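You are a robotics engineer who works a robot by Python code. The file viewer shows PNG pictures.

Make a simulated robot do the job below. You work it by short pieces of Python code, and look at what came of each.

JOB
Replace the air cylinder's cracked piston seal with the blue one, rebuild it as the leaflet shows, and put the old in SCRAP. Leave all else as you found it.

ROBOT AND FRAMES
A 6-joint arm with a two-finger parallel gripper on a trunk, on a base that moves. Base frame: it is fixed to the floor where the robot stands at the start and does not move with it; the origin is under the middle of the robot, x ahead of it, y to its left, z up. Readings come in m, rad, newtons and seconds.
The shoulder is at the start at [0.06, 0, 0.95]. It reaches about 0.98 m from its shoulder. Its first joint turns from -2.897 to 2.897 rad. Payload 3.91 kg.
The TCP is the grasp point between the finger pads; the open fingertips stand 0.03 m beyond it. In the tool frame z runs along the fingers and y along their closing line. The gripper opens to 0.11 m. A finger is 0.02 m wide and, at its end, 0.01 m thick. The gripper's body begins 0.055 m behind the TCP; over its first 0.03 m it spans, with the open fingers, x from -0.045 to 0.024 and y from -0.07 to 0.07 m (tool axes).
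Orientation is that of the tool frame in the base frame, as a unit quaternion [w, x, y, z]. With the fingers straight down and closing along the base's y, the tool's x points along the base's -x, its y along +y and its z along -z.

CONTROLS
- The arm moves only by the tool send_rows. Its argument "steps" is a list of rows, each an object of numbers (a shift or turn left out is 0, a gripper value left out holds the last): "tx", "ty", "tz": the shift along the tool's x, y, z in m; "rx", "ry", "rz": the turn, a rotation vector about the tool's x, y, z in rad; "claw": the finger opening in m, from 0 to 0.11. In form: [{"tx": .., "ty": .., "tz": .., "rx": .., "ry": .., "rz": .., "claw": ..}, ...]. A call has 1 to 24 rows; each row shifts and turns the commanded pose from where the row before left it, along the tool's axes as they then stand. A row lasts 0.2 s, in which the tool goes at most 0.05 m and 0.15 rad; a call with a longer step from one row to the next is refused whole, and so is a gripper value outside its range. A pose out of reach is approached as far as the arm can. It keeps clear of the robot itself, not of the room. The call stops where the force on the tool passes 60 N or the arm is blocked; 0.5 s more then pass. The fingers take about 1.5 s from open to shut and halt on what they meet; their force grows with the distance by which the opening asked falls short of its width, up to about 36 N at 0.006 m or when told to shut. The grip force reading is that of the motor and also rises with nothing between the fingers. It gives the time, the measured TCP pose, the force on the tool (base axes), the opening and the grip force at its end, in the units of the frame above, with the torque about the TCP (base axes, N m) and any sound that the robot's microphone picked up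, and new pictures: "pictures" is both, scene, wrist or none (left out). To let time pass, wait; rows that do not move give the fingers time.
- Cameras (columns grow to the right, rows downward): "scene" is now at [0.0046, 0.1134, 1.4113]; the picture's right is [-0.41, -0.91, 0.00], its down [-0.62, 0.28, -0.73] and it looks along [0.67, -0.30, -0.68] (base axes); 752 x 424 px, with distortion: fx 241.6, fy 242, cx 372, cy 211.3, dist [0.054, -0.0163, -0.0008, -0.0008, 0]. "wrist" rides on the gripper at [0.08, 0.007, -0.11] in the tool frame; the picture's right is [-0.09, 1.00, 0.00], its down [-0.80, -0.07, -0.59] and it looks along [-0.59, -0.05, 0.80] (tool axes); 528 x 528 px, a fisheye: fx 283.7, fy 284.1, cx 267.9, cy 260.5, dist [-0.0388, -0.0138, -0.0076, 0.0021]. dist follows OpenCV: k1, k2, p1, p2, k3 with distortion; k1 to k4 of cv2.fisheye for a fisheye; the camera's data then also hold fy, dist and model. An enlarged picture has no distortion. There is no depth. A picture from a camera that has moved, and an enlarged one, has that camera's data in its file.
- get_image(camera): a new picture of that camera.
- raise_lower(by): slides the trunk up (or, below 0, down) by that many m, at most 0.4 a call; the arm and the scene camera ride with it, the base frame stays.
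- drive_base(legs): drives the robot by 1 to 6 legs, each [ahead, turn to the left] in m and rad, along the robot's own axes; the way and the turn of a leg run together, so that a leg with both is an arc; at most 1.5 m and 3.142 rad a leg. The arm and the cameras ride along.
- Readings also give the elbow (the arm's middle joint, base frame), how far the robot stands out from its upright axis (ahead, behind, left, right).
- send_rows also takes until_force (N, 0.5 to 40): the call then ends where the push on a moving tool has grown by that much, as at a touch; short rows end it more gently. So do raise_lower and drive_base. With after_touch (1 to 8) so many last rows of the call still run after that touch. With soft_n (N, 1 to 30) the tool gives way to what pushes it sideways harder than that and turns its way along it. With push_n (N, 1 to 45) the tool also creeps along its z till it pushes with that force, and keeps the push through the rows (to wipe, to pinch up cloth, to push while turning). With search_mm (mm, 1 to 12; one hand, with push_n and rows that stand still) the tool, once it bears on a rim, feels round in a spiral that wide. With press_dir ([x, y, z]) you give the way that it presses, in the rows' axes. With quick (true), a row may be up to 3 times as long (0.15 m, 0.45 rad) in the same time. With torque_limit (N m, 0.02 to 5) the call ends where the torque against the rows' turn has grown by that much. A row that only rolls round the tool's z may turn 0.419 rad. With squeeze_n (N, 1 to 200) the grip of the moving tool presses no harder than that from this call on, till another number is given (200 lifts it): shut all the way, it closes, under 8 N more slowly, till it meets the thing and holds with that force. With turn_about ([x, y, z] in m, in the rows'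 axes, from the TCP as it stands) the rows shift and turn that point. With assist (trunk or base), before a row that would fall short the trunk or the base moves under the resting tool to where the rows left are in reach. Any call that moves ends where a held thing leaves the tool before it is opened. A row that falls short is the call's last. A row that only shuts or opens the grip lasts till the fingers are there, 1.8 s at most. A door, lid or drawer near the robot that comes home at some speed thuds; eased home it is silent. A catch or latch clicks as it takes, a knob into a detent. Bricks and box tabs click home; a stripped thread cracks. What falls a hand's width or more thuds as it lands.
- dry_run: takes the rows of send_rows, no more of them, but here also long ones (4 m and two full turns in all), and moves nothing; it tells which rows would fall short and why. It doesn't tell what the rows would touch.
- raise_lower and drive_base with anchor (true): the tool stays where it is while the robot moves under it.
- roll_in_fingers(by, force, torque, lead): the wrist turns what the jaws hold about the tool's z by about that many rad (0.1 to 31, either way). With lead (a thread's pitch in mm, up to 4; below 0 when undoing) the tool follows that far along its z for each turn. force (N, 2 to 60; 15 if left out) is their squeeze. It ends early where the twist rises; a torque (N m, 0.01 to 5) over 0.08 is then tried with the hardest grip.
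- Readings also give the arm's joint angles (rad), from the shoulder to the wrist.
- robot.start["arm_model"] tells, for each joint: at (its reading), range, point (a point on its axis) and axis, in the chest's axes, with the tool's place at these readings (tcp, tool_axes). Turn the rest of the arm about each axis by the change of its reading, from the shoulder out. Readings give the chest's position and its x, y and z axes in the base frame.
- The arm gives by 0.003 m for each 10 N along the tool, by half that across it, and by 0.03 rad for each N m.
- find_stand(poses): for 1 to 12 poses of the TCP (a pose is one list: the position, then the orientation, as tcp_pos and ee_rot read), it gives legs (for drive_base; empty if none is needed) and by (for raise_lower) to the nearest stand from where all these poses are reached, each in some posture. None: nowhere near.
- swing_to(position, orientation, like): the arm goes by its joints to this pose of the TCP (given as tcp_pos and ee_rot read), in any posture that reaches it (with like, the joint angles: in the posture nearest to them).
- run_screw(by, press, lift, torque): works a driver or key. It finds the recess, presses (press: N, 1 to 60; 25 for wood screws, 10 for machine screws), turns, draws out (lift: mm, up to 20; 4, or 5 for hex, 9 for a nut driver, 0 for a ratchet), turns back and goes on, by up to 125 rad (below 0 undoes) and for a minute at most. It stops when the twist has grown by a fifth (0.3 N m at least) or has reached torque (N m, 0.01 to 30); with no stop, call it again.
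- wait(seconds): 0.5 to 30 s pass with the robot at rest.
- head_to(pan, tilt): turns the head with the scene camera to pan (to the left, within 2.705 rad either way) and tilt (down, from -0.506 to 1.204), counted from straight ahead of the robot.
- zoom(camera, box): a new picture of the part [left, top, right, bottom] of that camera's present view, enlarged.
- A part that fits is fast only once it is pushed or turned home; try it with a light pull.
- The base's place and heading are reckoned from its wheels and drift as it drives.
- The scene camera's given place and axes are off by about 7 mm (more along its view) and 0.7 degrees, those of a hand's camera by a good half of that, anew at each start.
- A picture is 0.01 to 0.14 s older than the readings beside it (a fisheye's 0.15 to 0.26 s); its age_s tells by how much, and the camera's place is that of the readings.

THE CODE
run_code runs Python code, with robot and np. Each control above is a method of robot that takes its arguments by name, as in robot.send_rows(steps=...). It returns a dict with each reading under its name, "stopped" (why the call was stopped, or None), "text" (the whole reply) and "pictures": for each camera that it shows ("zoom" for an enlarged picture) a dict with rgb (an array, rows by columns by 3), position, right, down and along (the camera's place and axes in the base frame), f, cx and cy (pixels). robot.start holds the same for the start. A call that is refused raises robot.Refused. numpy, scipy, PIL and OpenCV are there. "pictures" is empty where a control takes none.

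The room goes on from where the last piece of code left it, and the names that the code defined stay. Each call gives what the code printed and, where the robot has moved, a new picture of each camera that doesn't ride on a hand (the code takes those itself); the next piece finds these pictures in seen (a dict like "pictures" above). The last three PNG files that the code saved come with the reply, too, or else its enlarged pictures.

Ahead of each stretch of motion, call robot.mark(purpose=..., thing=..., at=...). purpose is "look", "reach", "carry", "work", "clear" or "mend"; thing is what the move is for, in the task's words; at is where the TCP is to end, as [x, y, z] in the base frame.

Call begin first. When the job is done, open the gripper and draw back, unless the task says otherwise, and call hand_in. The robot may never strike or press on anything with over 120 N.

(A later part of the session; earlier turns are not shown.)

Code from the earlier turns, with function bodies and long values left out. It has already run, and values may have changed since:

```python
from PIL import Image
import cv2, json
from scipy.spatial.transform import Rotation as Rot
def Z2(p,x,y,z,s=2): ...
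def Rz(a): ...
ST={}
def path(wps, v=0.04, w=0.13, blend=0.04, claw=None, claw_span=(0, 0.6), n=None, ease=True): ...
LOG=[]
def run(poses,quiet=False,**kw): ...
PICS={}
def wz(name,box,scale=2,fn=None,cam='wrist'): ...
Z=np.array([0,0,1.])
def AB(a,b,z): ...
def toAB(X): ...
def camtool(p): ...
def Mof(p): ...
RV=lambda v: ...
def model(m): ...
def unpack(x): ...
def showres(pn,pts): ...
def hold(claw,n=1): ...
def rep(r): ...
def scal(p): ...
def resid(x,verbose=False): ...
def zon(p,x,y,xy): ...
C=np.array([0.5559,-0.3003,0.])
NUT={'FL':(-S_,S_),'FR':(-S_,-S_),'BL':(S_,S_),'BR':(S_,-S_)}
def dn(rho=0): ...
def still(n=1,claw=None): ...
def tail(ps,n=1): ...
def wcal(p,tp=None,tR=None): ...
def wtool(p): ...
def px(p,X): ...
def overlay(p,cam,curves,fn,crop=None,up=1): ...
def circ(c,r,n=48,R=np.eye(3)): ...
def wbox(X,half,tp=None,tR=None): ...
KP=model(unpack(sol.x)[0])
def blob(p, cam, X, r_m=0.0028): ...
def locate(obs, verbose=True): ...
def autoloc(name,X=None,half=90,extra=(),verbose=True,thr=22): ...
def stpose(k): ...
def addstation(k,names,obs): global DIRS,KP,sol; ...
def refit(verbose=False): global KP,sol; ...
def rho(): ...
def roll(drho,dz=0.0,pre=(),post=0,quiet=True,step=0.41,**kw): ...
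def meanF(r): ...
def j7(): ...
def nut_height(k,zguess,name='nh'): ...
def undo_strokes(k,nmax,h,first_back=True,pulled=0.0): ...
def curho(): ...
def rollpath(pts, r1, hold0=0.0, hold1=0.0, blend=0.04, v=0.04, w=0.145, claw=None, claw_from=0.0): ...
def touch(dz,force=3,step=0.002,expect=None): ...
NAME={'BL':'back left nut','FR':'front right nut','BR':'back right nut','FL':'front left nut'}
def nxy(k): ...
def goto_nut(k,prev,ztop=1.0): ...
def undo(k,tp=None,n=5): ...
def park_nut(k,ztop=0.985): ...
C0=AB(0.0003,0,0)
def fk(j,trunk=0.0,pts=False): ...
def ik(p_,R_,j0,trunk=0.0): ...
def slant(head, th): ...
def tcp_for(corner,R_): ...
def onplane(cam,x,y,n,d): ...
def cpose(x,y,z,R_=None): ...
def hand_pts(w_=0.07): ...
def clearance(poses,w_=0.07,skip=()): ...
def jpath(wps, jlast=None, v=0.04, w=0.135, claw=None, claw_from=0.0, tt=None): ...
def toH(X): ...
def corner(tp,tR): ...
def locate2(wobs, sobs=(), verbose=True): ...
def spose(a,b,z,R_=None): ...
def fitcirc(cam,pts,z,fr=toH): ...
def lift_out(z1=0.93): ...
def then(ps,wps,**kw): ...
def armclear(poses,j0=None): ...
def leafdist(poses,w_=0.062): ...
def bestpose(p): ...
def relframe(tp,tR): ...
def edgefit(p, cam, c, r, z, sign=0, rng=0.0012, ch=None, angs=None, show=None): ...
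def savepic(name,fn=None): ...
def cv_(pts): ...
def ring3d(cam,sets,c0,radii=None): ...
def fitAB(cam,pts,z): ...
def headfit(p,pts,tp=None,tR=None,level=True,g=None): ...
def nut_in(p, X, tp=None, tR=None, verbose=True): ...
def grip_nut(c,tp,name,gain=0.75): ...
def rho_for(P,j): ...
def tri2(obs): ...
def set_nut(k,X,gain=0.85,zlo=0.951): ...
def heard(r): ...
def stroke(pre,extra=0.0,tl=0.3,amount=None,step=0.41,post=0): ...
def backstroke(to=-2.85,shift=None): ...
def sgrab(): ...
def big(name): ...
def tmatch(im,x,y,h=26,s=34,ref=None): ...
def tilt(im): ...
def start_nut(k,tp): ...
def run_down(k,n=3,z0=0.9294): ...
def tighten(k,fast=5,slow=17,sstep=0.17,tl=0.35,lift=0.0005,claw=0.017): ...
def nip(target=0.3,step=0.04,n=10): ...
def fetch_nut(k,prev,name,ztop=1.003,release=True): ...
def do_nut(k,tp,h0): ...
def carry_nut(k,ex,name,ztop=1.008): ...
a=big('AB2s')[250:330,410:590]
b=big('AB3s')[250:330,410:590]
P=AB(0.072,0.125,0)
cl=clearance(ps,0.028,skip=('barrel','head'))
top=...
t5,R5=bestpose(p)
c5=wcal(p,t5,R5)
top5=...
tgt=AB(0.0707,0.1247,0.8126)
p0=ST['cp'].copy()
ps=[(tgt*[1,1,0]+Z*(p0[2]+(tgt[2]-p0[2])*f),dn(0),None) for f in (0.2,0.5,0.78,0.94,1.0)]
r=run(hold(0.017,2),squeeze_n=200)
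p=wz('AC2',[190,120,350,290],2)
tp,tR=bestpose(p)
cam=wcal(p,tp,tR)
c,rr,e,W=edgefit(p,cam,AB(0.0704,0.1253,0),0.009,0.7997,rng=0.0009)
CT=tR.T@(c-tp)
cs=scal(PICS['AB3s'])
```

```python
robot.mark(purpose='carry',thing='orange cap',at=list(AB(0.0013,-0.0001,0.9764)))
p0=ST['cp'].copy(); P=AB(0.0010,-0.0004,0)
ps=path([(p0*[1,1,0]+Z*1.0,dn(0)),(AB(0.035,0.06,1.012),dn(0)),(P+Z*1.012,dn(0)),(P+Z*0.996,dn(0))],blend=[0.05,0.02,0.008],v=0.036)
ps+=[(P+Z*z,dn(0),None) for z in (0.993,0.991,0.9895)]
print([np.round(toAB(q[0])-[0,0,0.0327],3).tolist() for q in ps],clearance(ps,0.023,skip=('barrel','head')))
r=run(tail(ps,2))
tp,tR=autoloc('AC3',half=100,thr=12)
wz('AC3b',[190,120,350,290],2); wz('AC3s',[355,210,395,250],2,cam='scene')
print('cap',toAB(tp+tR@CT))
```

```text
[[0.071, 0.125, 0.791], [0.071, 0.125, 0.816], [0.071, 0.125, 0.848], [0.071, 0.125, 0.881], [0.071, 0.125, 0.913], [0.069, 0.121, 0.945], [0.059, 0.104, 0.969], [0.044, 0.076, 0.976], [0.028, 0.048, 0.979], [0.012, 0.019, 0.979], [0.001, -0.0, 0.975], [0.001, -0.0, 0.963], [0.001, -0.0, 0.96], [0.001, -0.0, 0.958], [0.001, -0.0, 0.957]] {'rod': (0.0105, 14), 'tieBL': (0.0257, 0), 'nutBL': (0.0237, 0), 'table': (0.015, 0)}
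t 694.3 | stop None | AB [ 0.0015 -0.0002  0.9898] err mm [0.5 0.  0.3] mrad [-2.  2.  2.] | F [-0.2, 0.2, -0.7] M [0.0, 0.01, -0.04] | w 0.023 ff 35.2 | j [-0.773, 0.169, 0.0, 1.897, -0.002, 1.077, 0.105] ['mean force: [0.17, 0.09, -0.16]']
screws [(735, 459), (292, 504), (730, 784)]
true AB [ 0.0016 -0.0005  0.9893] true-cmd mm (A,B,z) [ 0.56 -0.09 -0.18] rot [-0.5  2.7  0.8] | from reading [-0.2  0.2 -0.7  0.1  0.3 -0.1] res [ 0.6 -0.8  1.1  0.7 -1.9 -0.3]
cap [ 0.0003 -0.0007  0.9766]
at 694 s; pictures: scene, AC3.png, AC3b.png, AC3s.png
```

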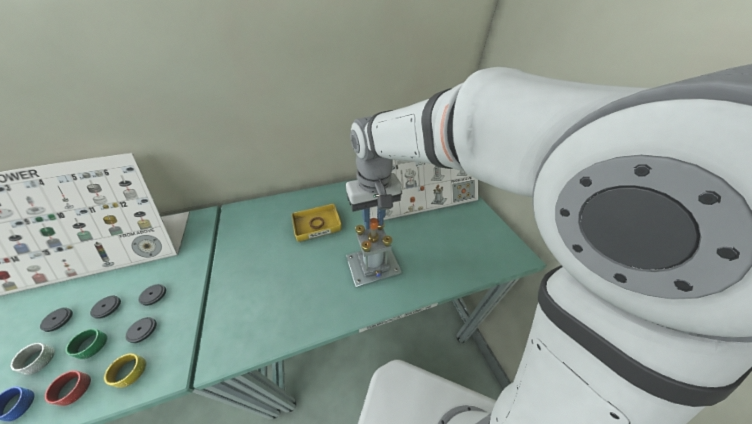

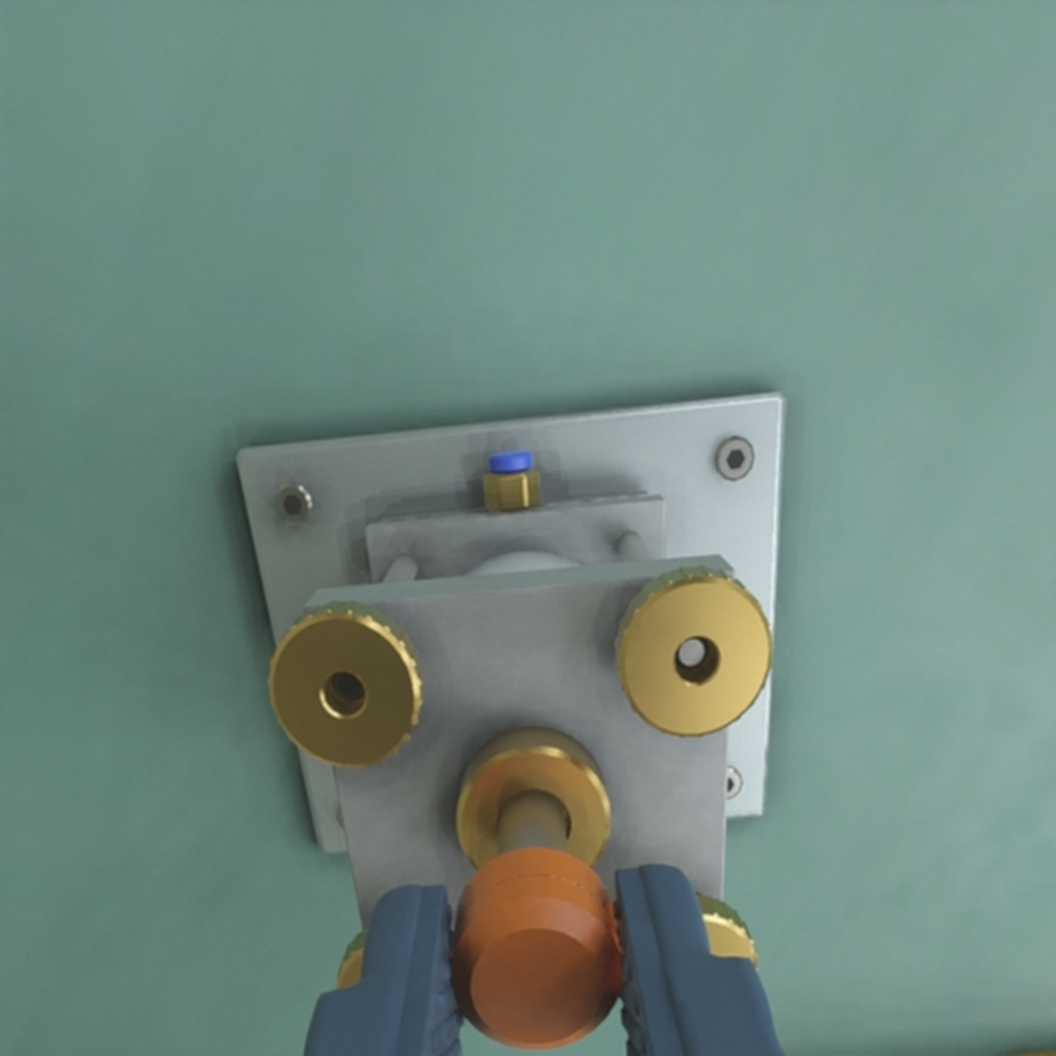

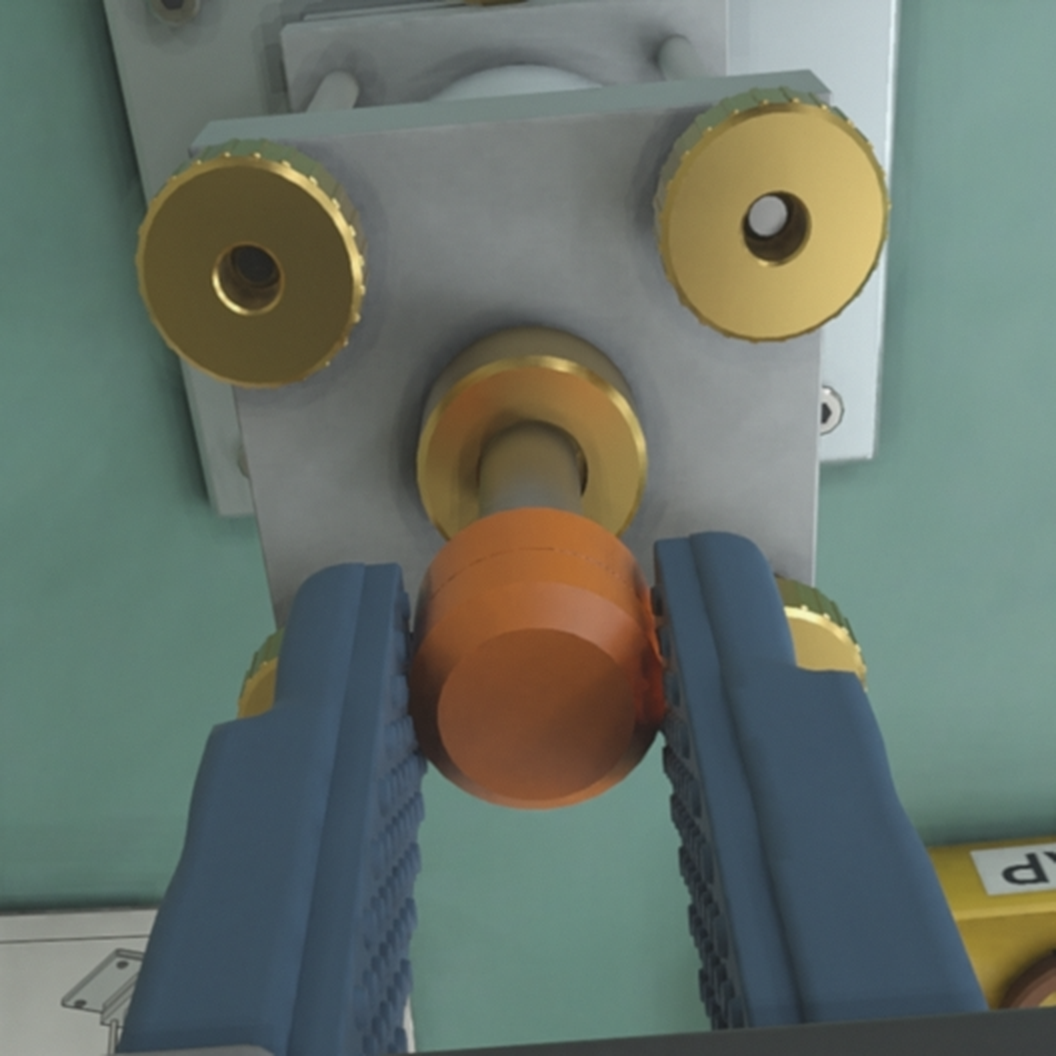

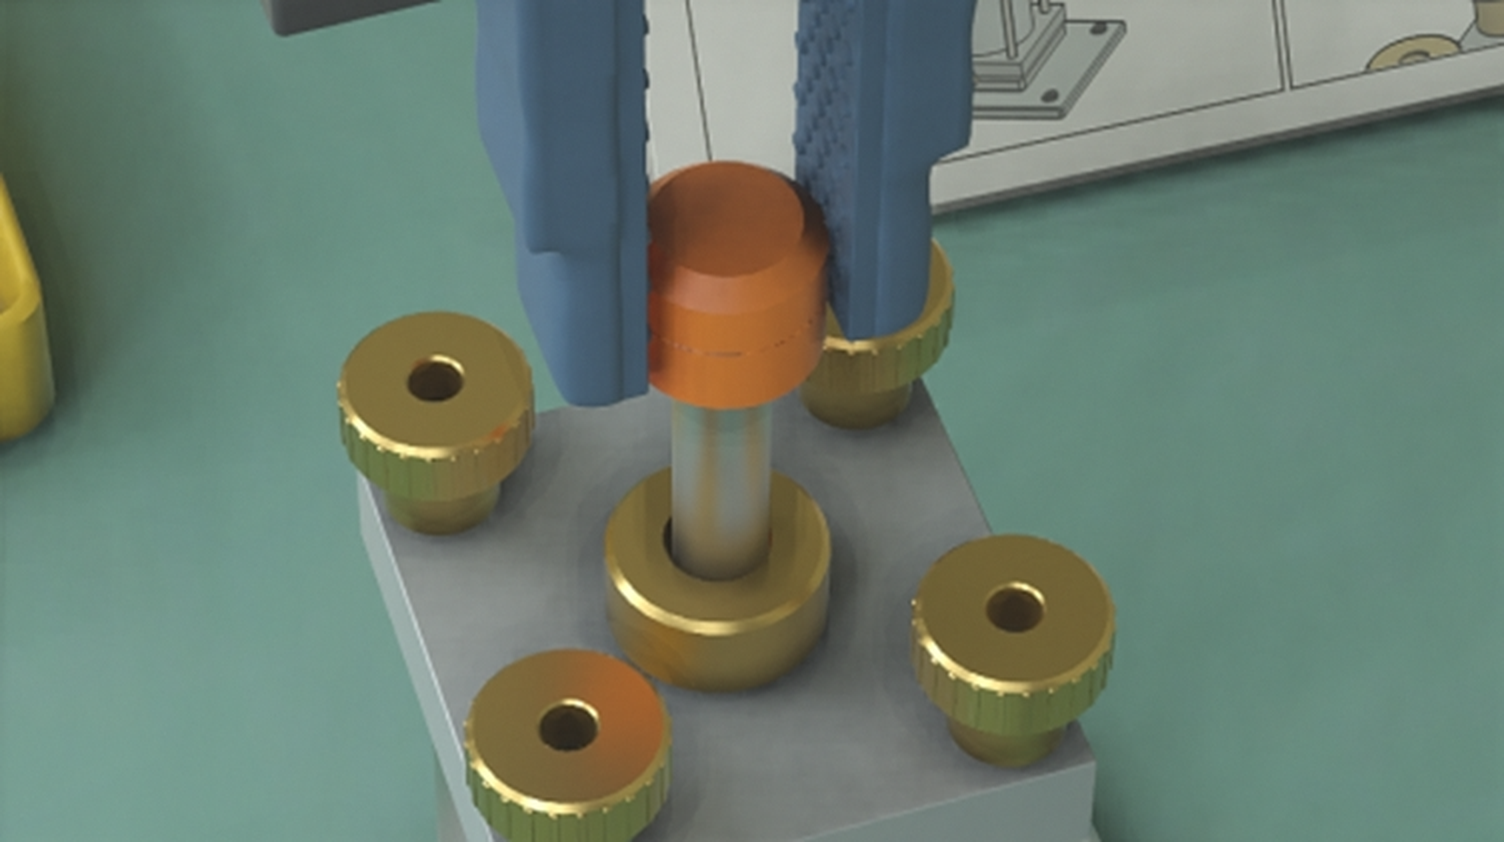

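```python
X2,e=tri2([(wcal(PICS['AC3b'],tp,tR),537,715),(scal(PICS['AC3s']),727,218)]); print('cap',toAB(X2),e)
tpb,tRb=locate([(PICS['AB1'],KP['sFL'],824,543),(PICS['AB1'],KP['sFR'],366,484),(PICS['AB1'],KP['sBL'],769,873)],False)
Xr,e=tri2([(wcal(PICS['AB1b'],tpb,tRb),108,233),(scal(PICS['AB3s']),727,198)]); print('rod',toAB(Xr),e)
d=(Xr-(X2+tp+tR@CT)/2)*[1,1,0]; print(toAB(C+d))
assert np.linalg.norm(d)<0.0015
robot.mark(purpose='work',thing='orange cap',at=list(AB(0.0013,-0.0001,0.9764)))
P=ST['cp']+d*0.8
ps=[(P*[1,1,0]+Z*z,dn(0),None) for z in np.arange(0.9885,0.9675,-0.0012)]
r=run(ps,until_force=22); print(heard(r))
tp,tR=autoloc('AC4',half=100,thr=12)
wz('AC4b',[190,120,350,290],2); wz('AC4s',[355,210,395,250],2,cam='scene')
```

```text
cap [ 0.0001 -0.0006  0.9766] [0.03, 0.03]
rod [ 0.0004 -0.0002  0.9527] [0.12, 0.12]
[0.0003 0.0005 0.    ]
t 698.2 | stop None | AB [0.0007 0.0009 0.9774] err mm [-0.1  1.   9.3] mrad [-5. -3.  4.] | F [-0.7, 0.4, 19.8] M [-0.02, 0.05, 0.0] | w 0.023 ff 35.4 | j [-0.775, 0.185, 0.0, 1.918, -0.002, 1.037, 0.106] ['heard: snap']
['heard: snap']
screws [(753, 438), (281, 487)]
true AB [0.0014 0.0006 0.9761] true-cmd mm (A,B,z) [0.13 0.68 8.05] rot [-4.  -2.4  2.9] | from reading [-0.2 -0.  -0.4 -0.   0.1 -0.1] res [-0.6  0.   0.5 -0.2]
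at 698 s; pictures: scene, AC4.png, AC4b.png, AC4s.png
```

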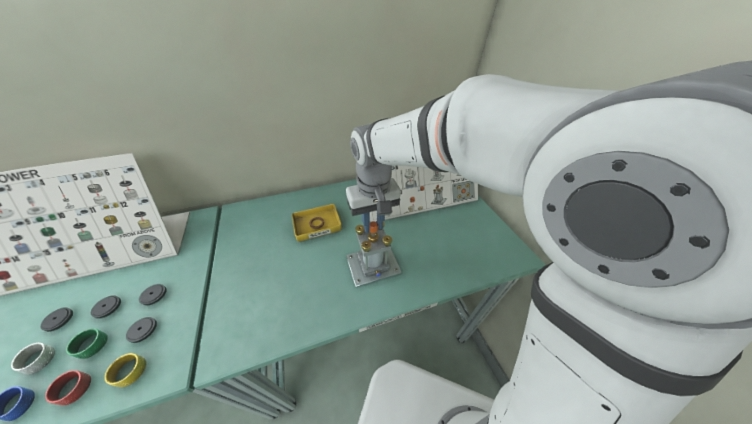

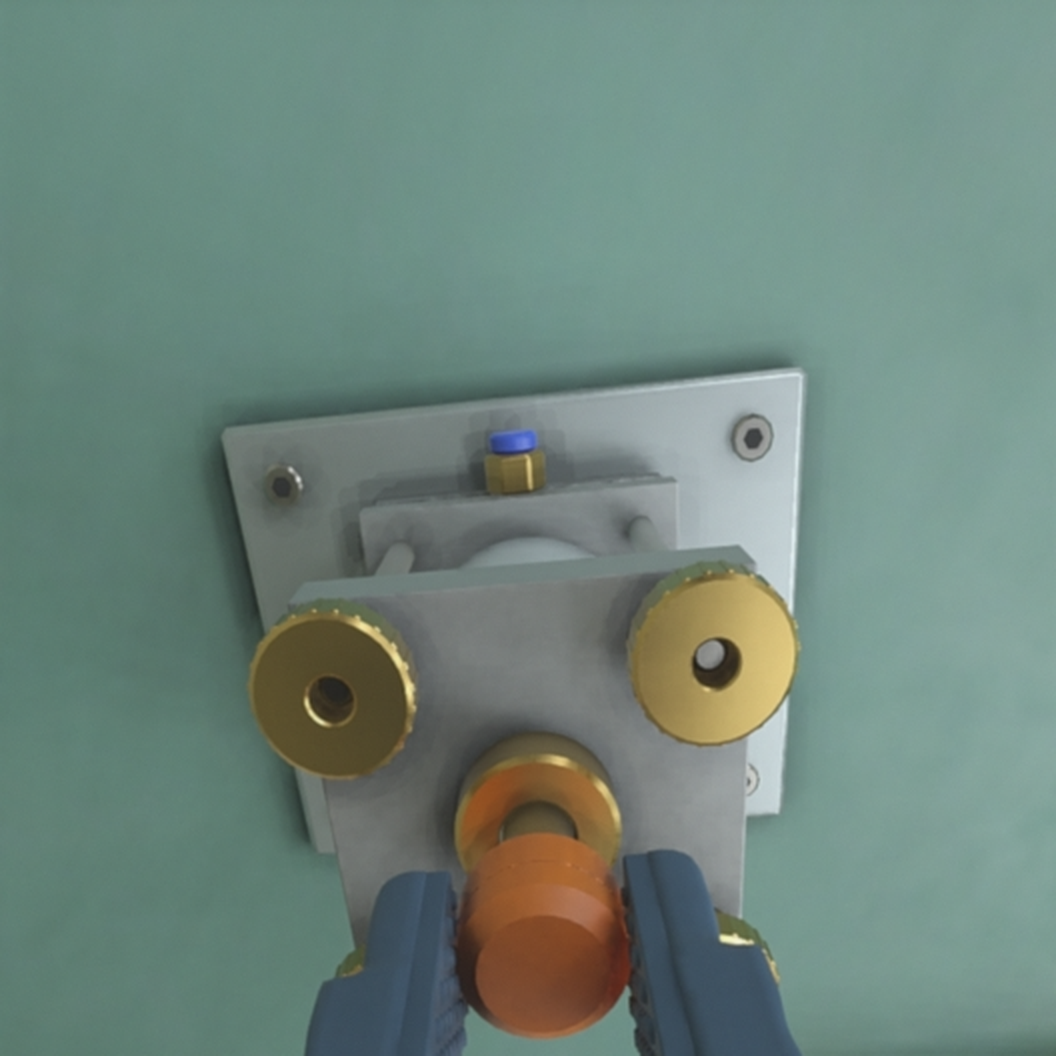

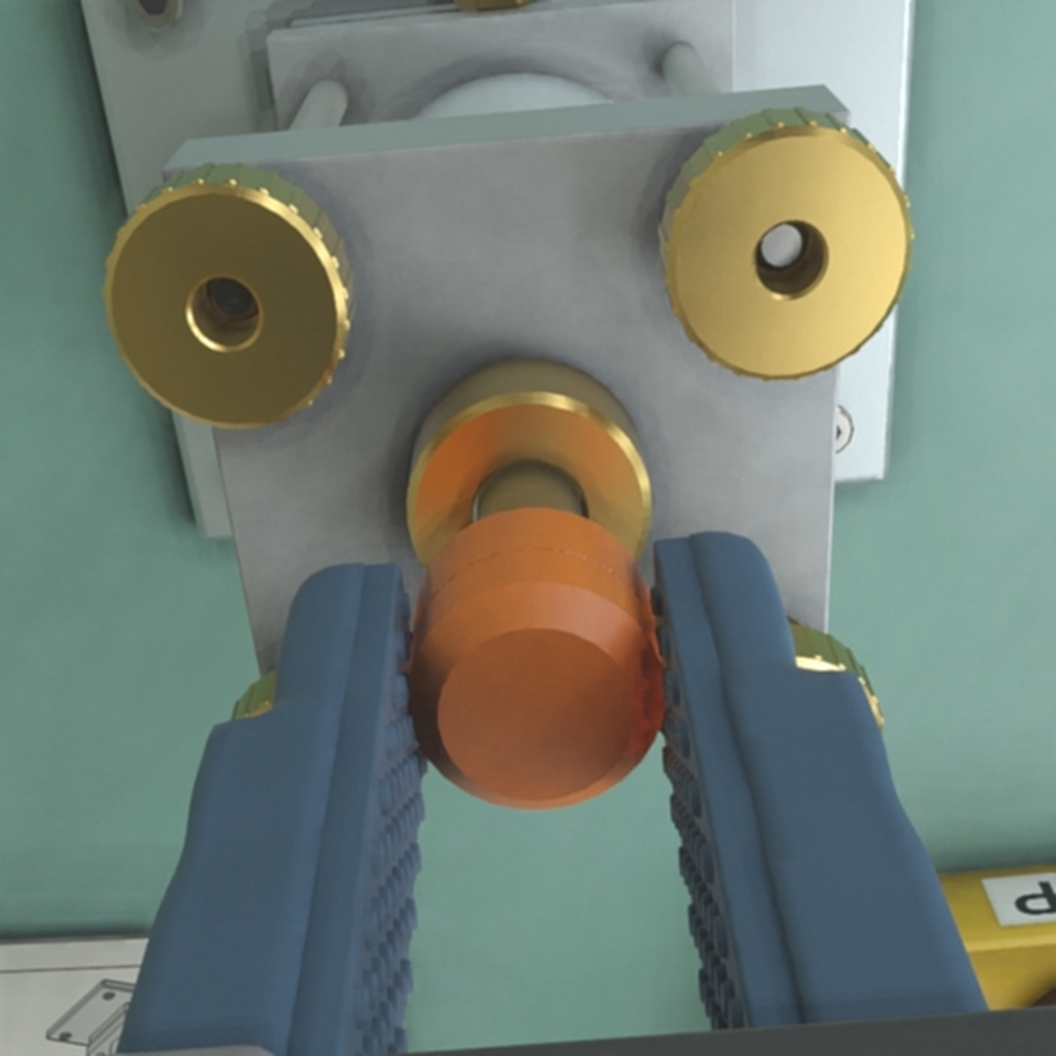

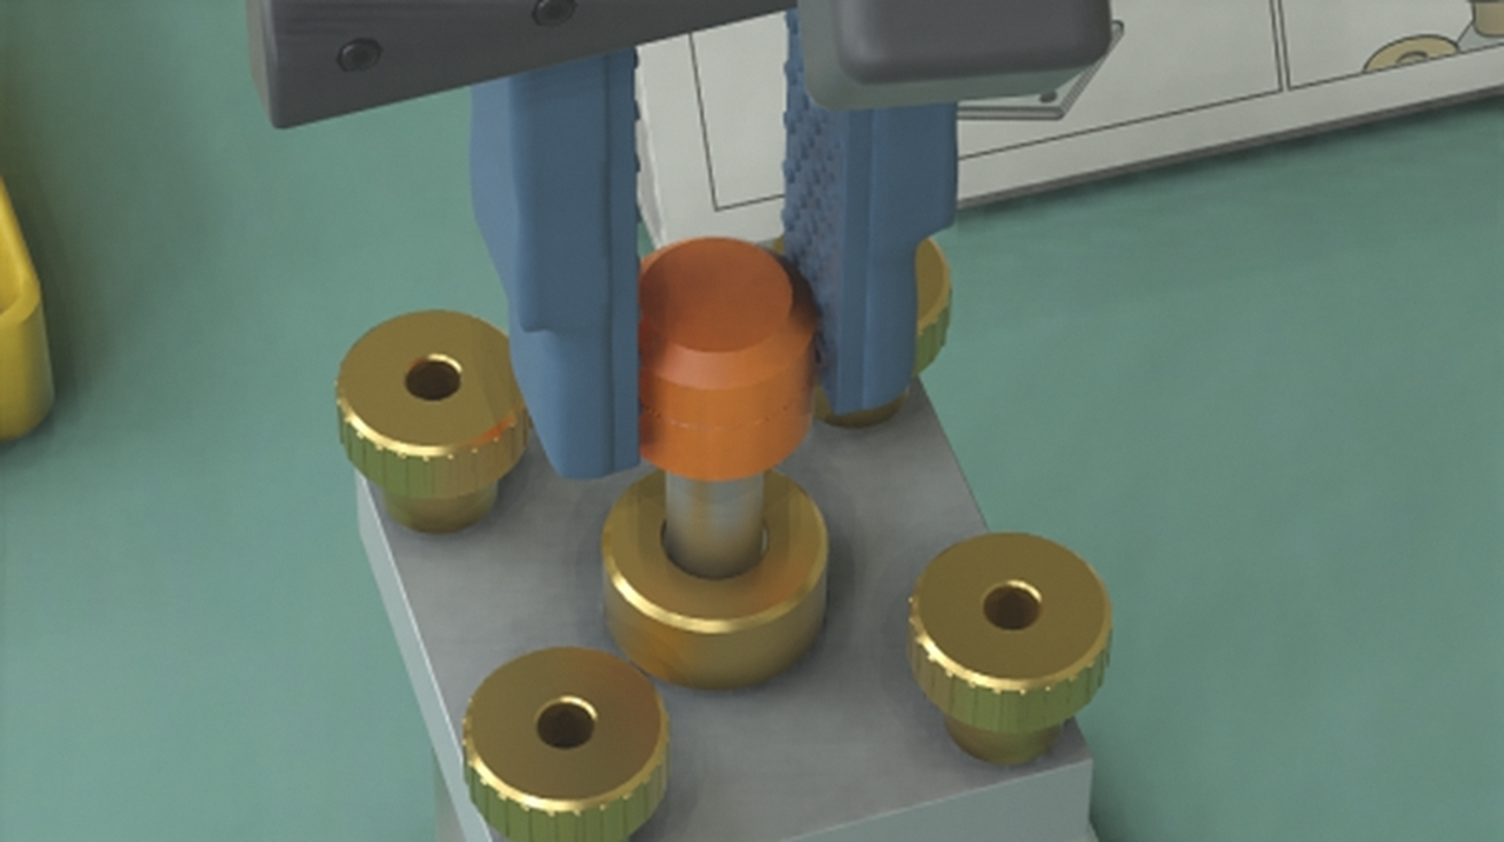

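```python
P=ST['cp']*[1,1,0]
ps=[(P+Z*z,dn(0),None) for z in (0.972,0.976,0.979,0.982,0.984)]
r=run(tail(ps,4)); print(heard(r),meanF(r))
wz('AC5s',[355,210,395,250],2,cam='scene')
```

```text
t 700.1 | stop None | AB [0.0002 0.0006 0.9833] err mm [-0.7  0.9 -0.7] mrad [0. 2. 2.] | F [0.3, -0.2, -2.0] M [0.02, 0.02, -0.02] | w 0.023 ff 35.3 | j [-0.775, 0.176, 0.0, 1.908, -0.002, 1.061, 0.106] ['mean force: [-0.18, 0.38, -3.14]']
[] [-0.18  0.38 -3.14]
at 700 s; pictures: scene, AC5s.png
```

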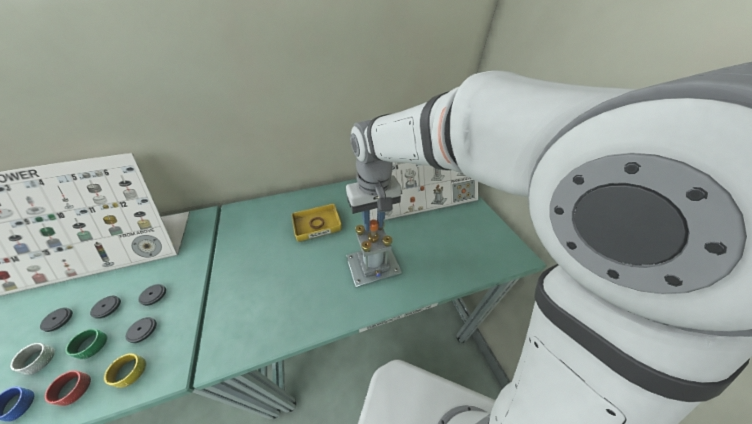

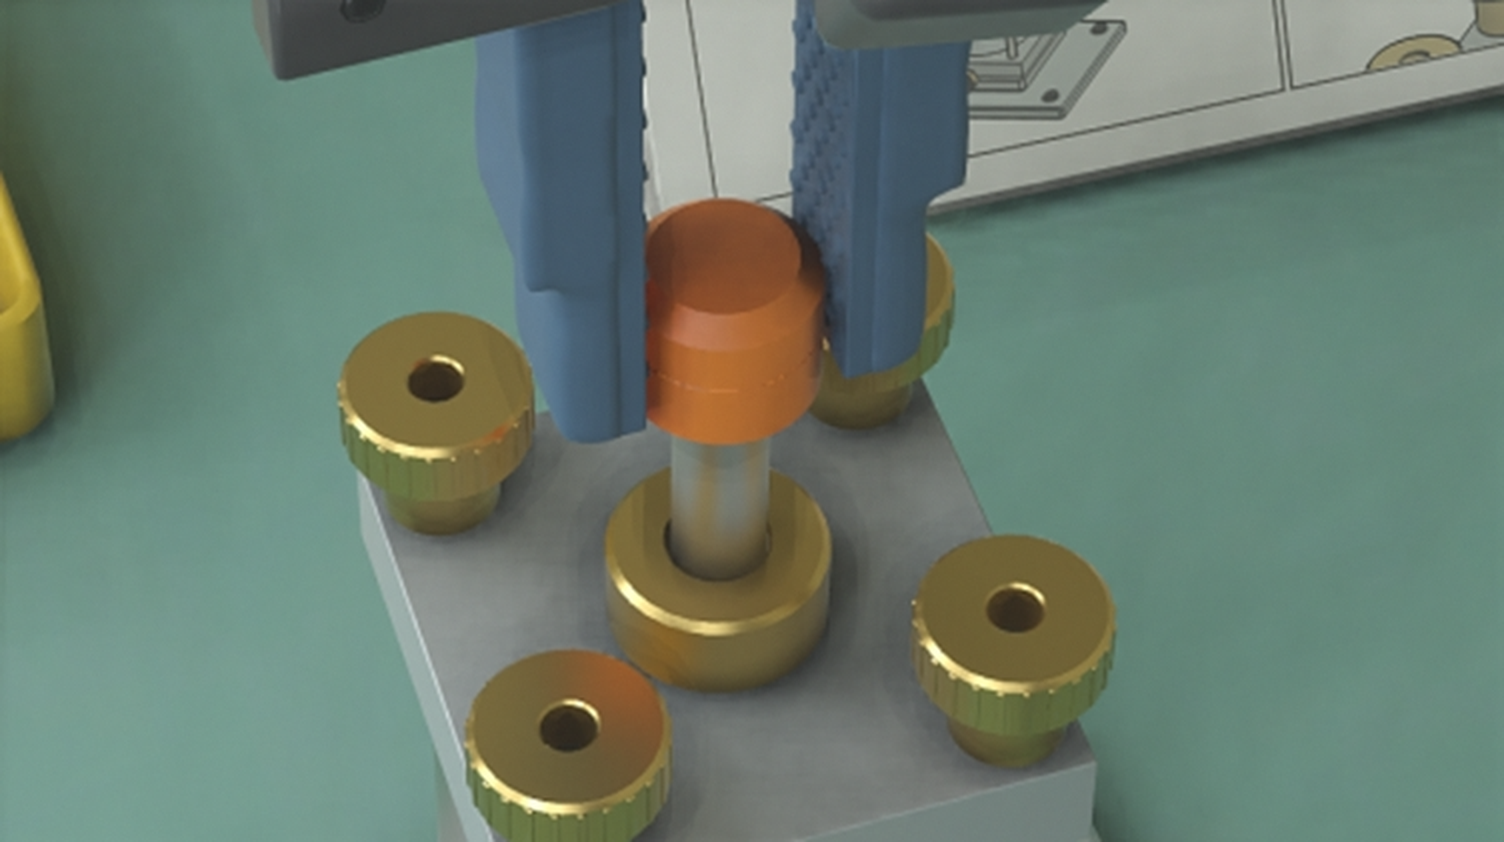

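```python
ps=[(P+Z*z,dn(0),None) for z in (0.982,0.979,0.9765,0.975,0.9745)]
r=run(tail(ps,2)); print(heard(r),meanF(r))
fin=AB(-0.07,-0.09,1.09)
robot.mark(purpose='clear',thing='orange cap',at=list(fin))
r=run(hold(0.036,2))
assert ST['w']>0.03
ps=path([(P+Z*1.04,dn(0)),(fin,dn(0))],blend=0.03,v=0.036,claw=0.07,claw_span=(0.3,1))
print(clearance(ps,0.05,skip=('barrel','head')),leafdist(ps))
r=run(tail(ps,2)); print(heard(r))
wz('END1',[345,210,405,290],2,cam='scene'); wz('END2',[270,110,500,320],2,cam='scene')
for k in ('BL','FR','FL','BR'): print(k,nut_height(k,0.9263))
```

```text
t 701.6 | stop None | AB [0.0017 0.0014 0.9773] err mm [1.  1.1 2.8] mrad [0. 2. 2.] | F [-0.3, -0.1, 2.1] M [-0.01, 0.03, 0.01] | w 0.023 ff 34.9 | j [-0.775, 0.185, 0.0, 1.916, -0.002, 1.042, 0.106] ['mean force: [-0.75, 0.75, 2.36]']
[] [-0.75  0.75  2.36]
t 702.4 | stop None | AB [0.0019 0.     0.9752] err mm [ 0.7 -0.2  0.7] mrad [0. 2. 2.] | F [1.2, -0.4, -0.8] M [0.01, 0.02, -0.01] | w 0.0359 ff 0.1 | j [-0.775, 0.185, 0.0, 1.918, -0.002, 1.038, 0.106] ['mean force: [0.18, 0.06, 0.71]']
{'rod': (0.0206, 0), 'tieFL': (0.0377, 0), 'tieFR': (0.0377, 0), 'tieBL': (0.0367, 0), 'tieBR': (0.0367, 0)} 0.22
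t 704.7 | stop None | AB [-0.0681 -0.0903  1.0898] err mm [ 1.7 -0.9 -0.2] mrad [0. 2. 2.] | F [0.3, -0.1, 0.0] M [0.01, 0.02, 0.02] | w 0.0699 ff 0.0 | j [-0.555, -0.068, 0.0, 1.894, -0.002, 1.318, -0.115] ['mean force: [-0.45, -0.4, 0.06]']
[]
BL (np.float64(0.9263288207123056), np.float64(-0.3598684778492043))
FR (np.float64(0.9261700828085843), np.float64(-0.9400474777668819))
FL (np.float64(0.9262742387680881), np.float64(-0.328758236858107))
BR (np.float64(0.9264783468313202), np.float64(-0.3553493797339229))
at 705 s; pictures: scene, END1.png, END2.png
```

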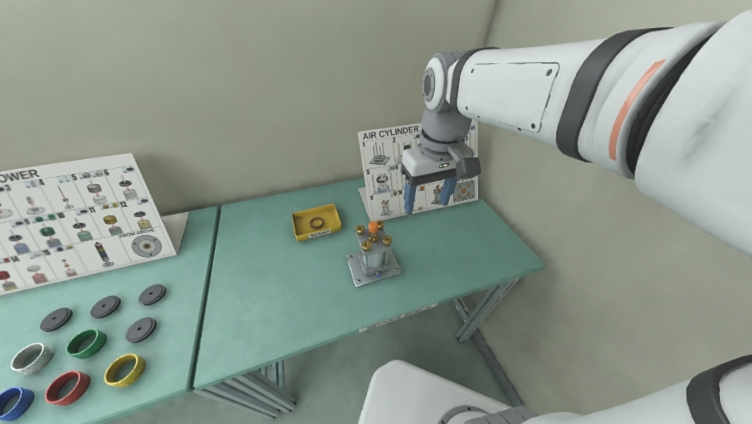

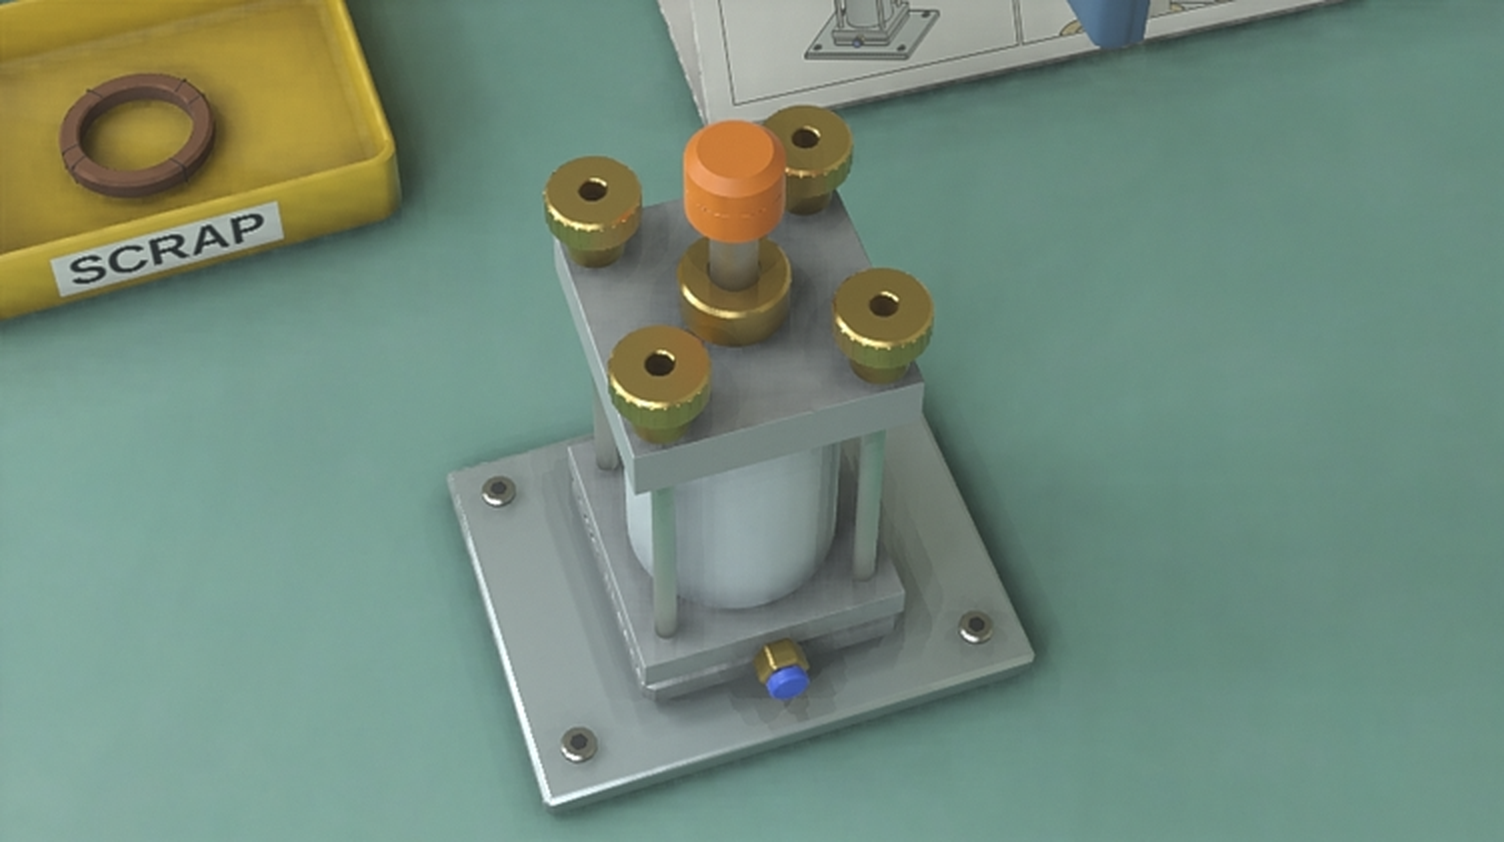

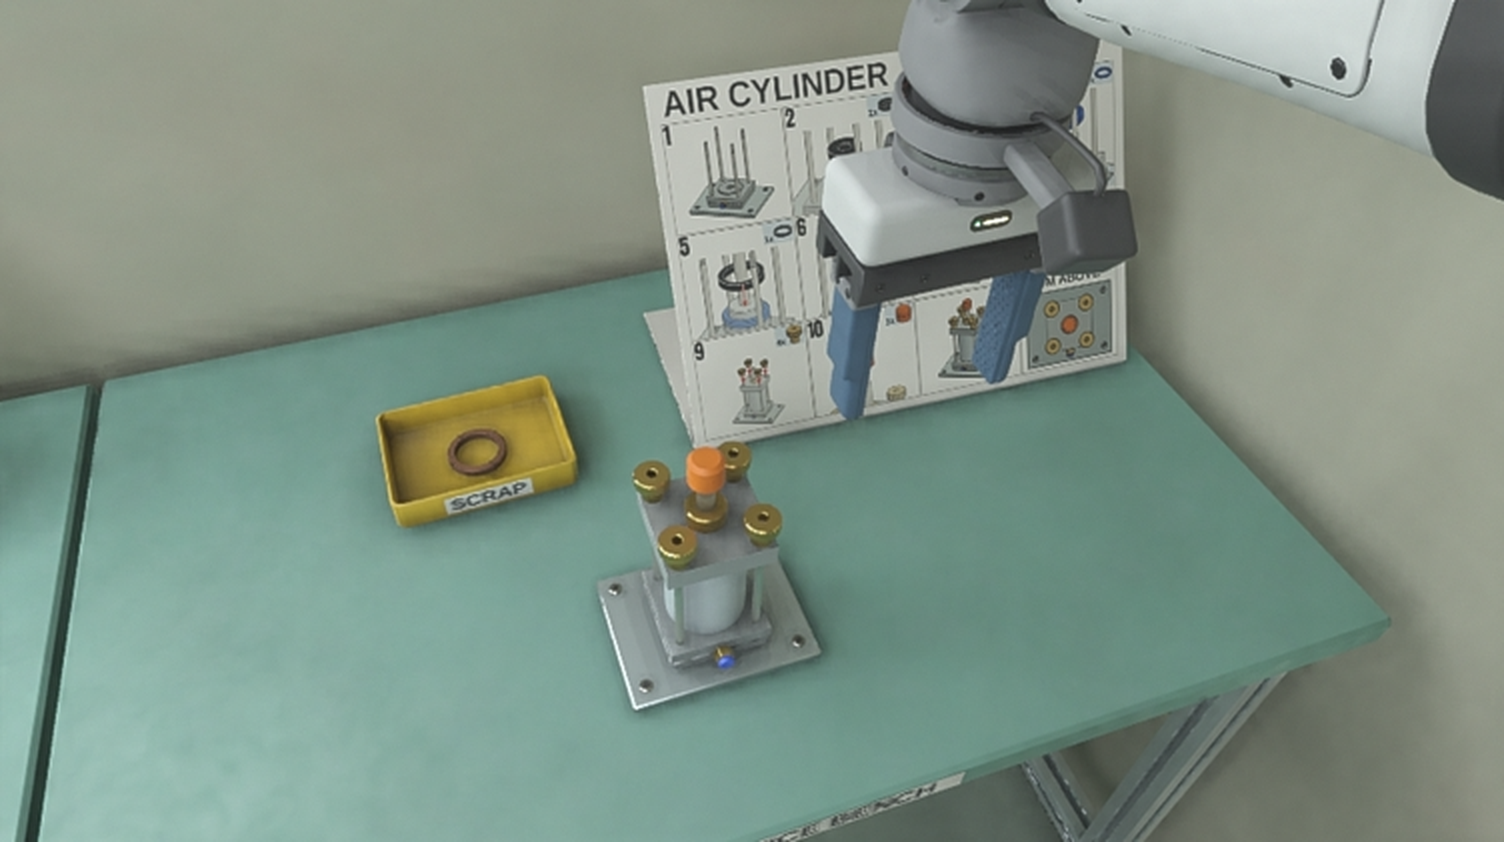

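```python
for nm in ['C1','C1b','C2','C3','D1s','D2s','D2t']:
    p=PICS[nm]; print(nm,p.get('cam'),np.asarray(p['rgb']).shape,np.round(p['position'],3),round(p['f']))
curves=[(circ(C0*[1,1,0]+Z*0.9637,0.009,36),(0,0,255))]+[(circ(KP['n'+k],0.011,36),(255,0,0)) for k in NUT]
overlay(PICS['END1'],scal(PICS['END1']),curves,'f1.png',crop=(420,60,1080,560))
p=PICS['D1s']; p.setdefault('scale',2)
overlay(p,scal(p),curves,'f0.png')
```

```text
C1 scene (421, 752, 3) [ 0.246 -0.052  1.407] 1420
C1b scene (421, 752, 3) [ 0.246 -0.052  1.407] 1420
C2 wrist (528, 528, 3) [ 0.269 -0.43   1.129] 282
C3 wrist (528, 528, 3) [ 0.269 -0.43   1.129] 1970
D1s wrist (528, 528, 3) [ 0.424 -0.318  1.155] 1284
D2s scene (421, 752, 3) [ 0.246 -0.052  1.407] 1021
D2t scene (421, 752, 3) [ 0.246 -0.052  1.407] 2830
at 705 s; pictures: f1.png, f0.png
```

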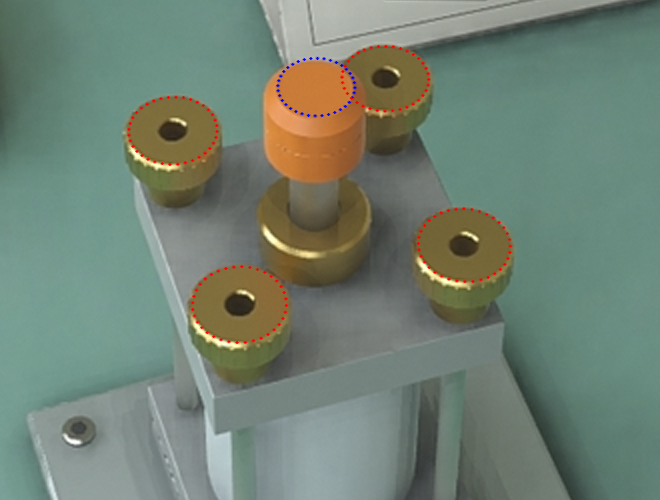

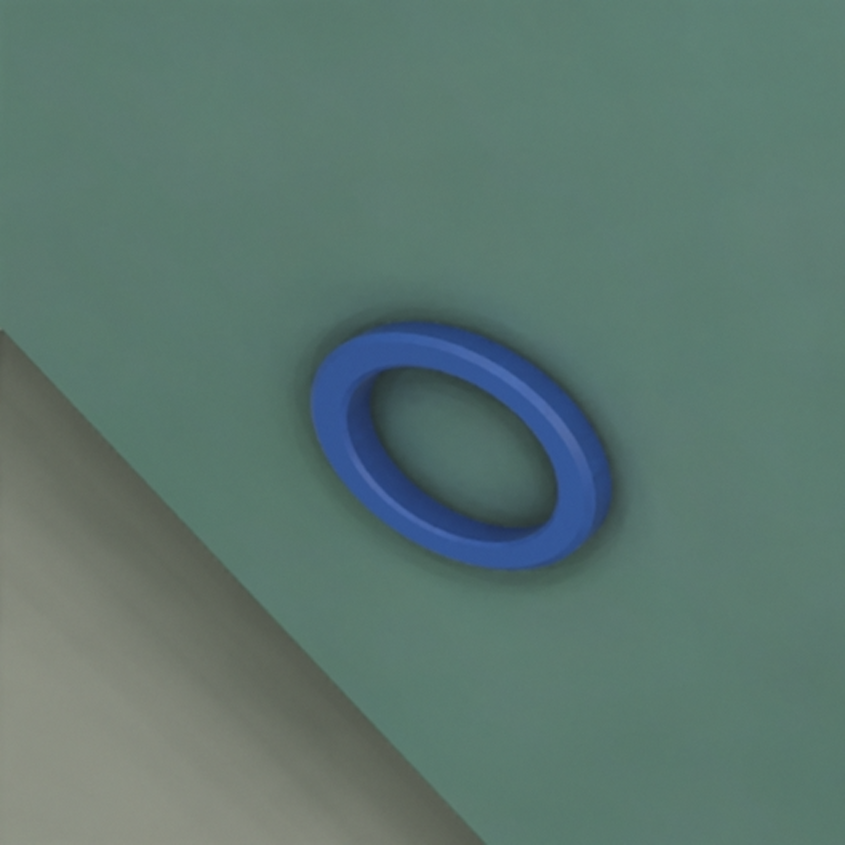

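Request:
hand_in()

```text
Handed in.
```

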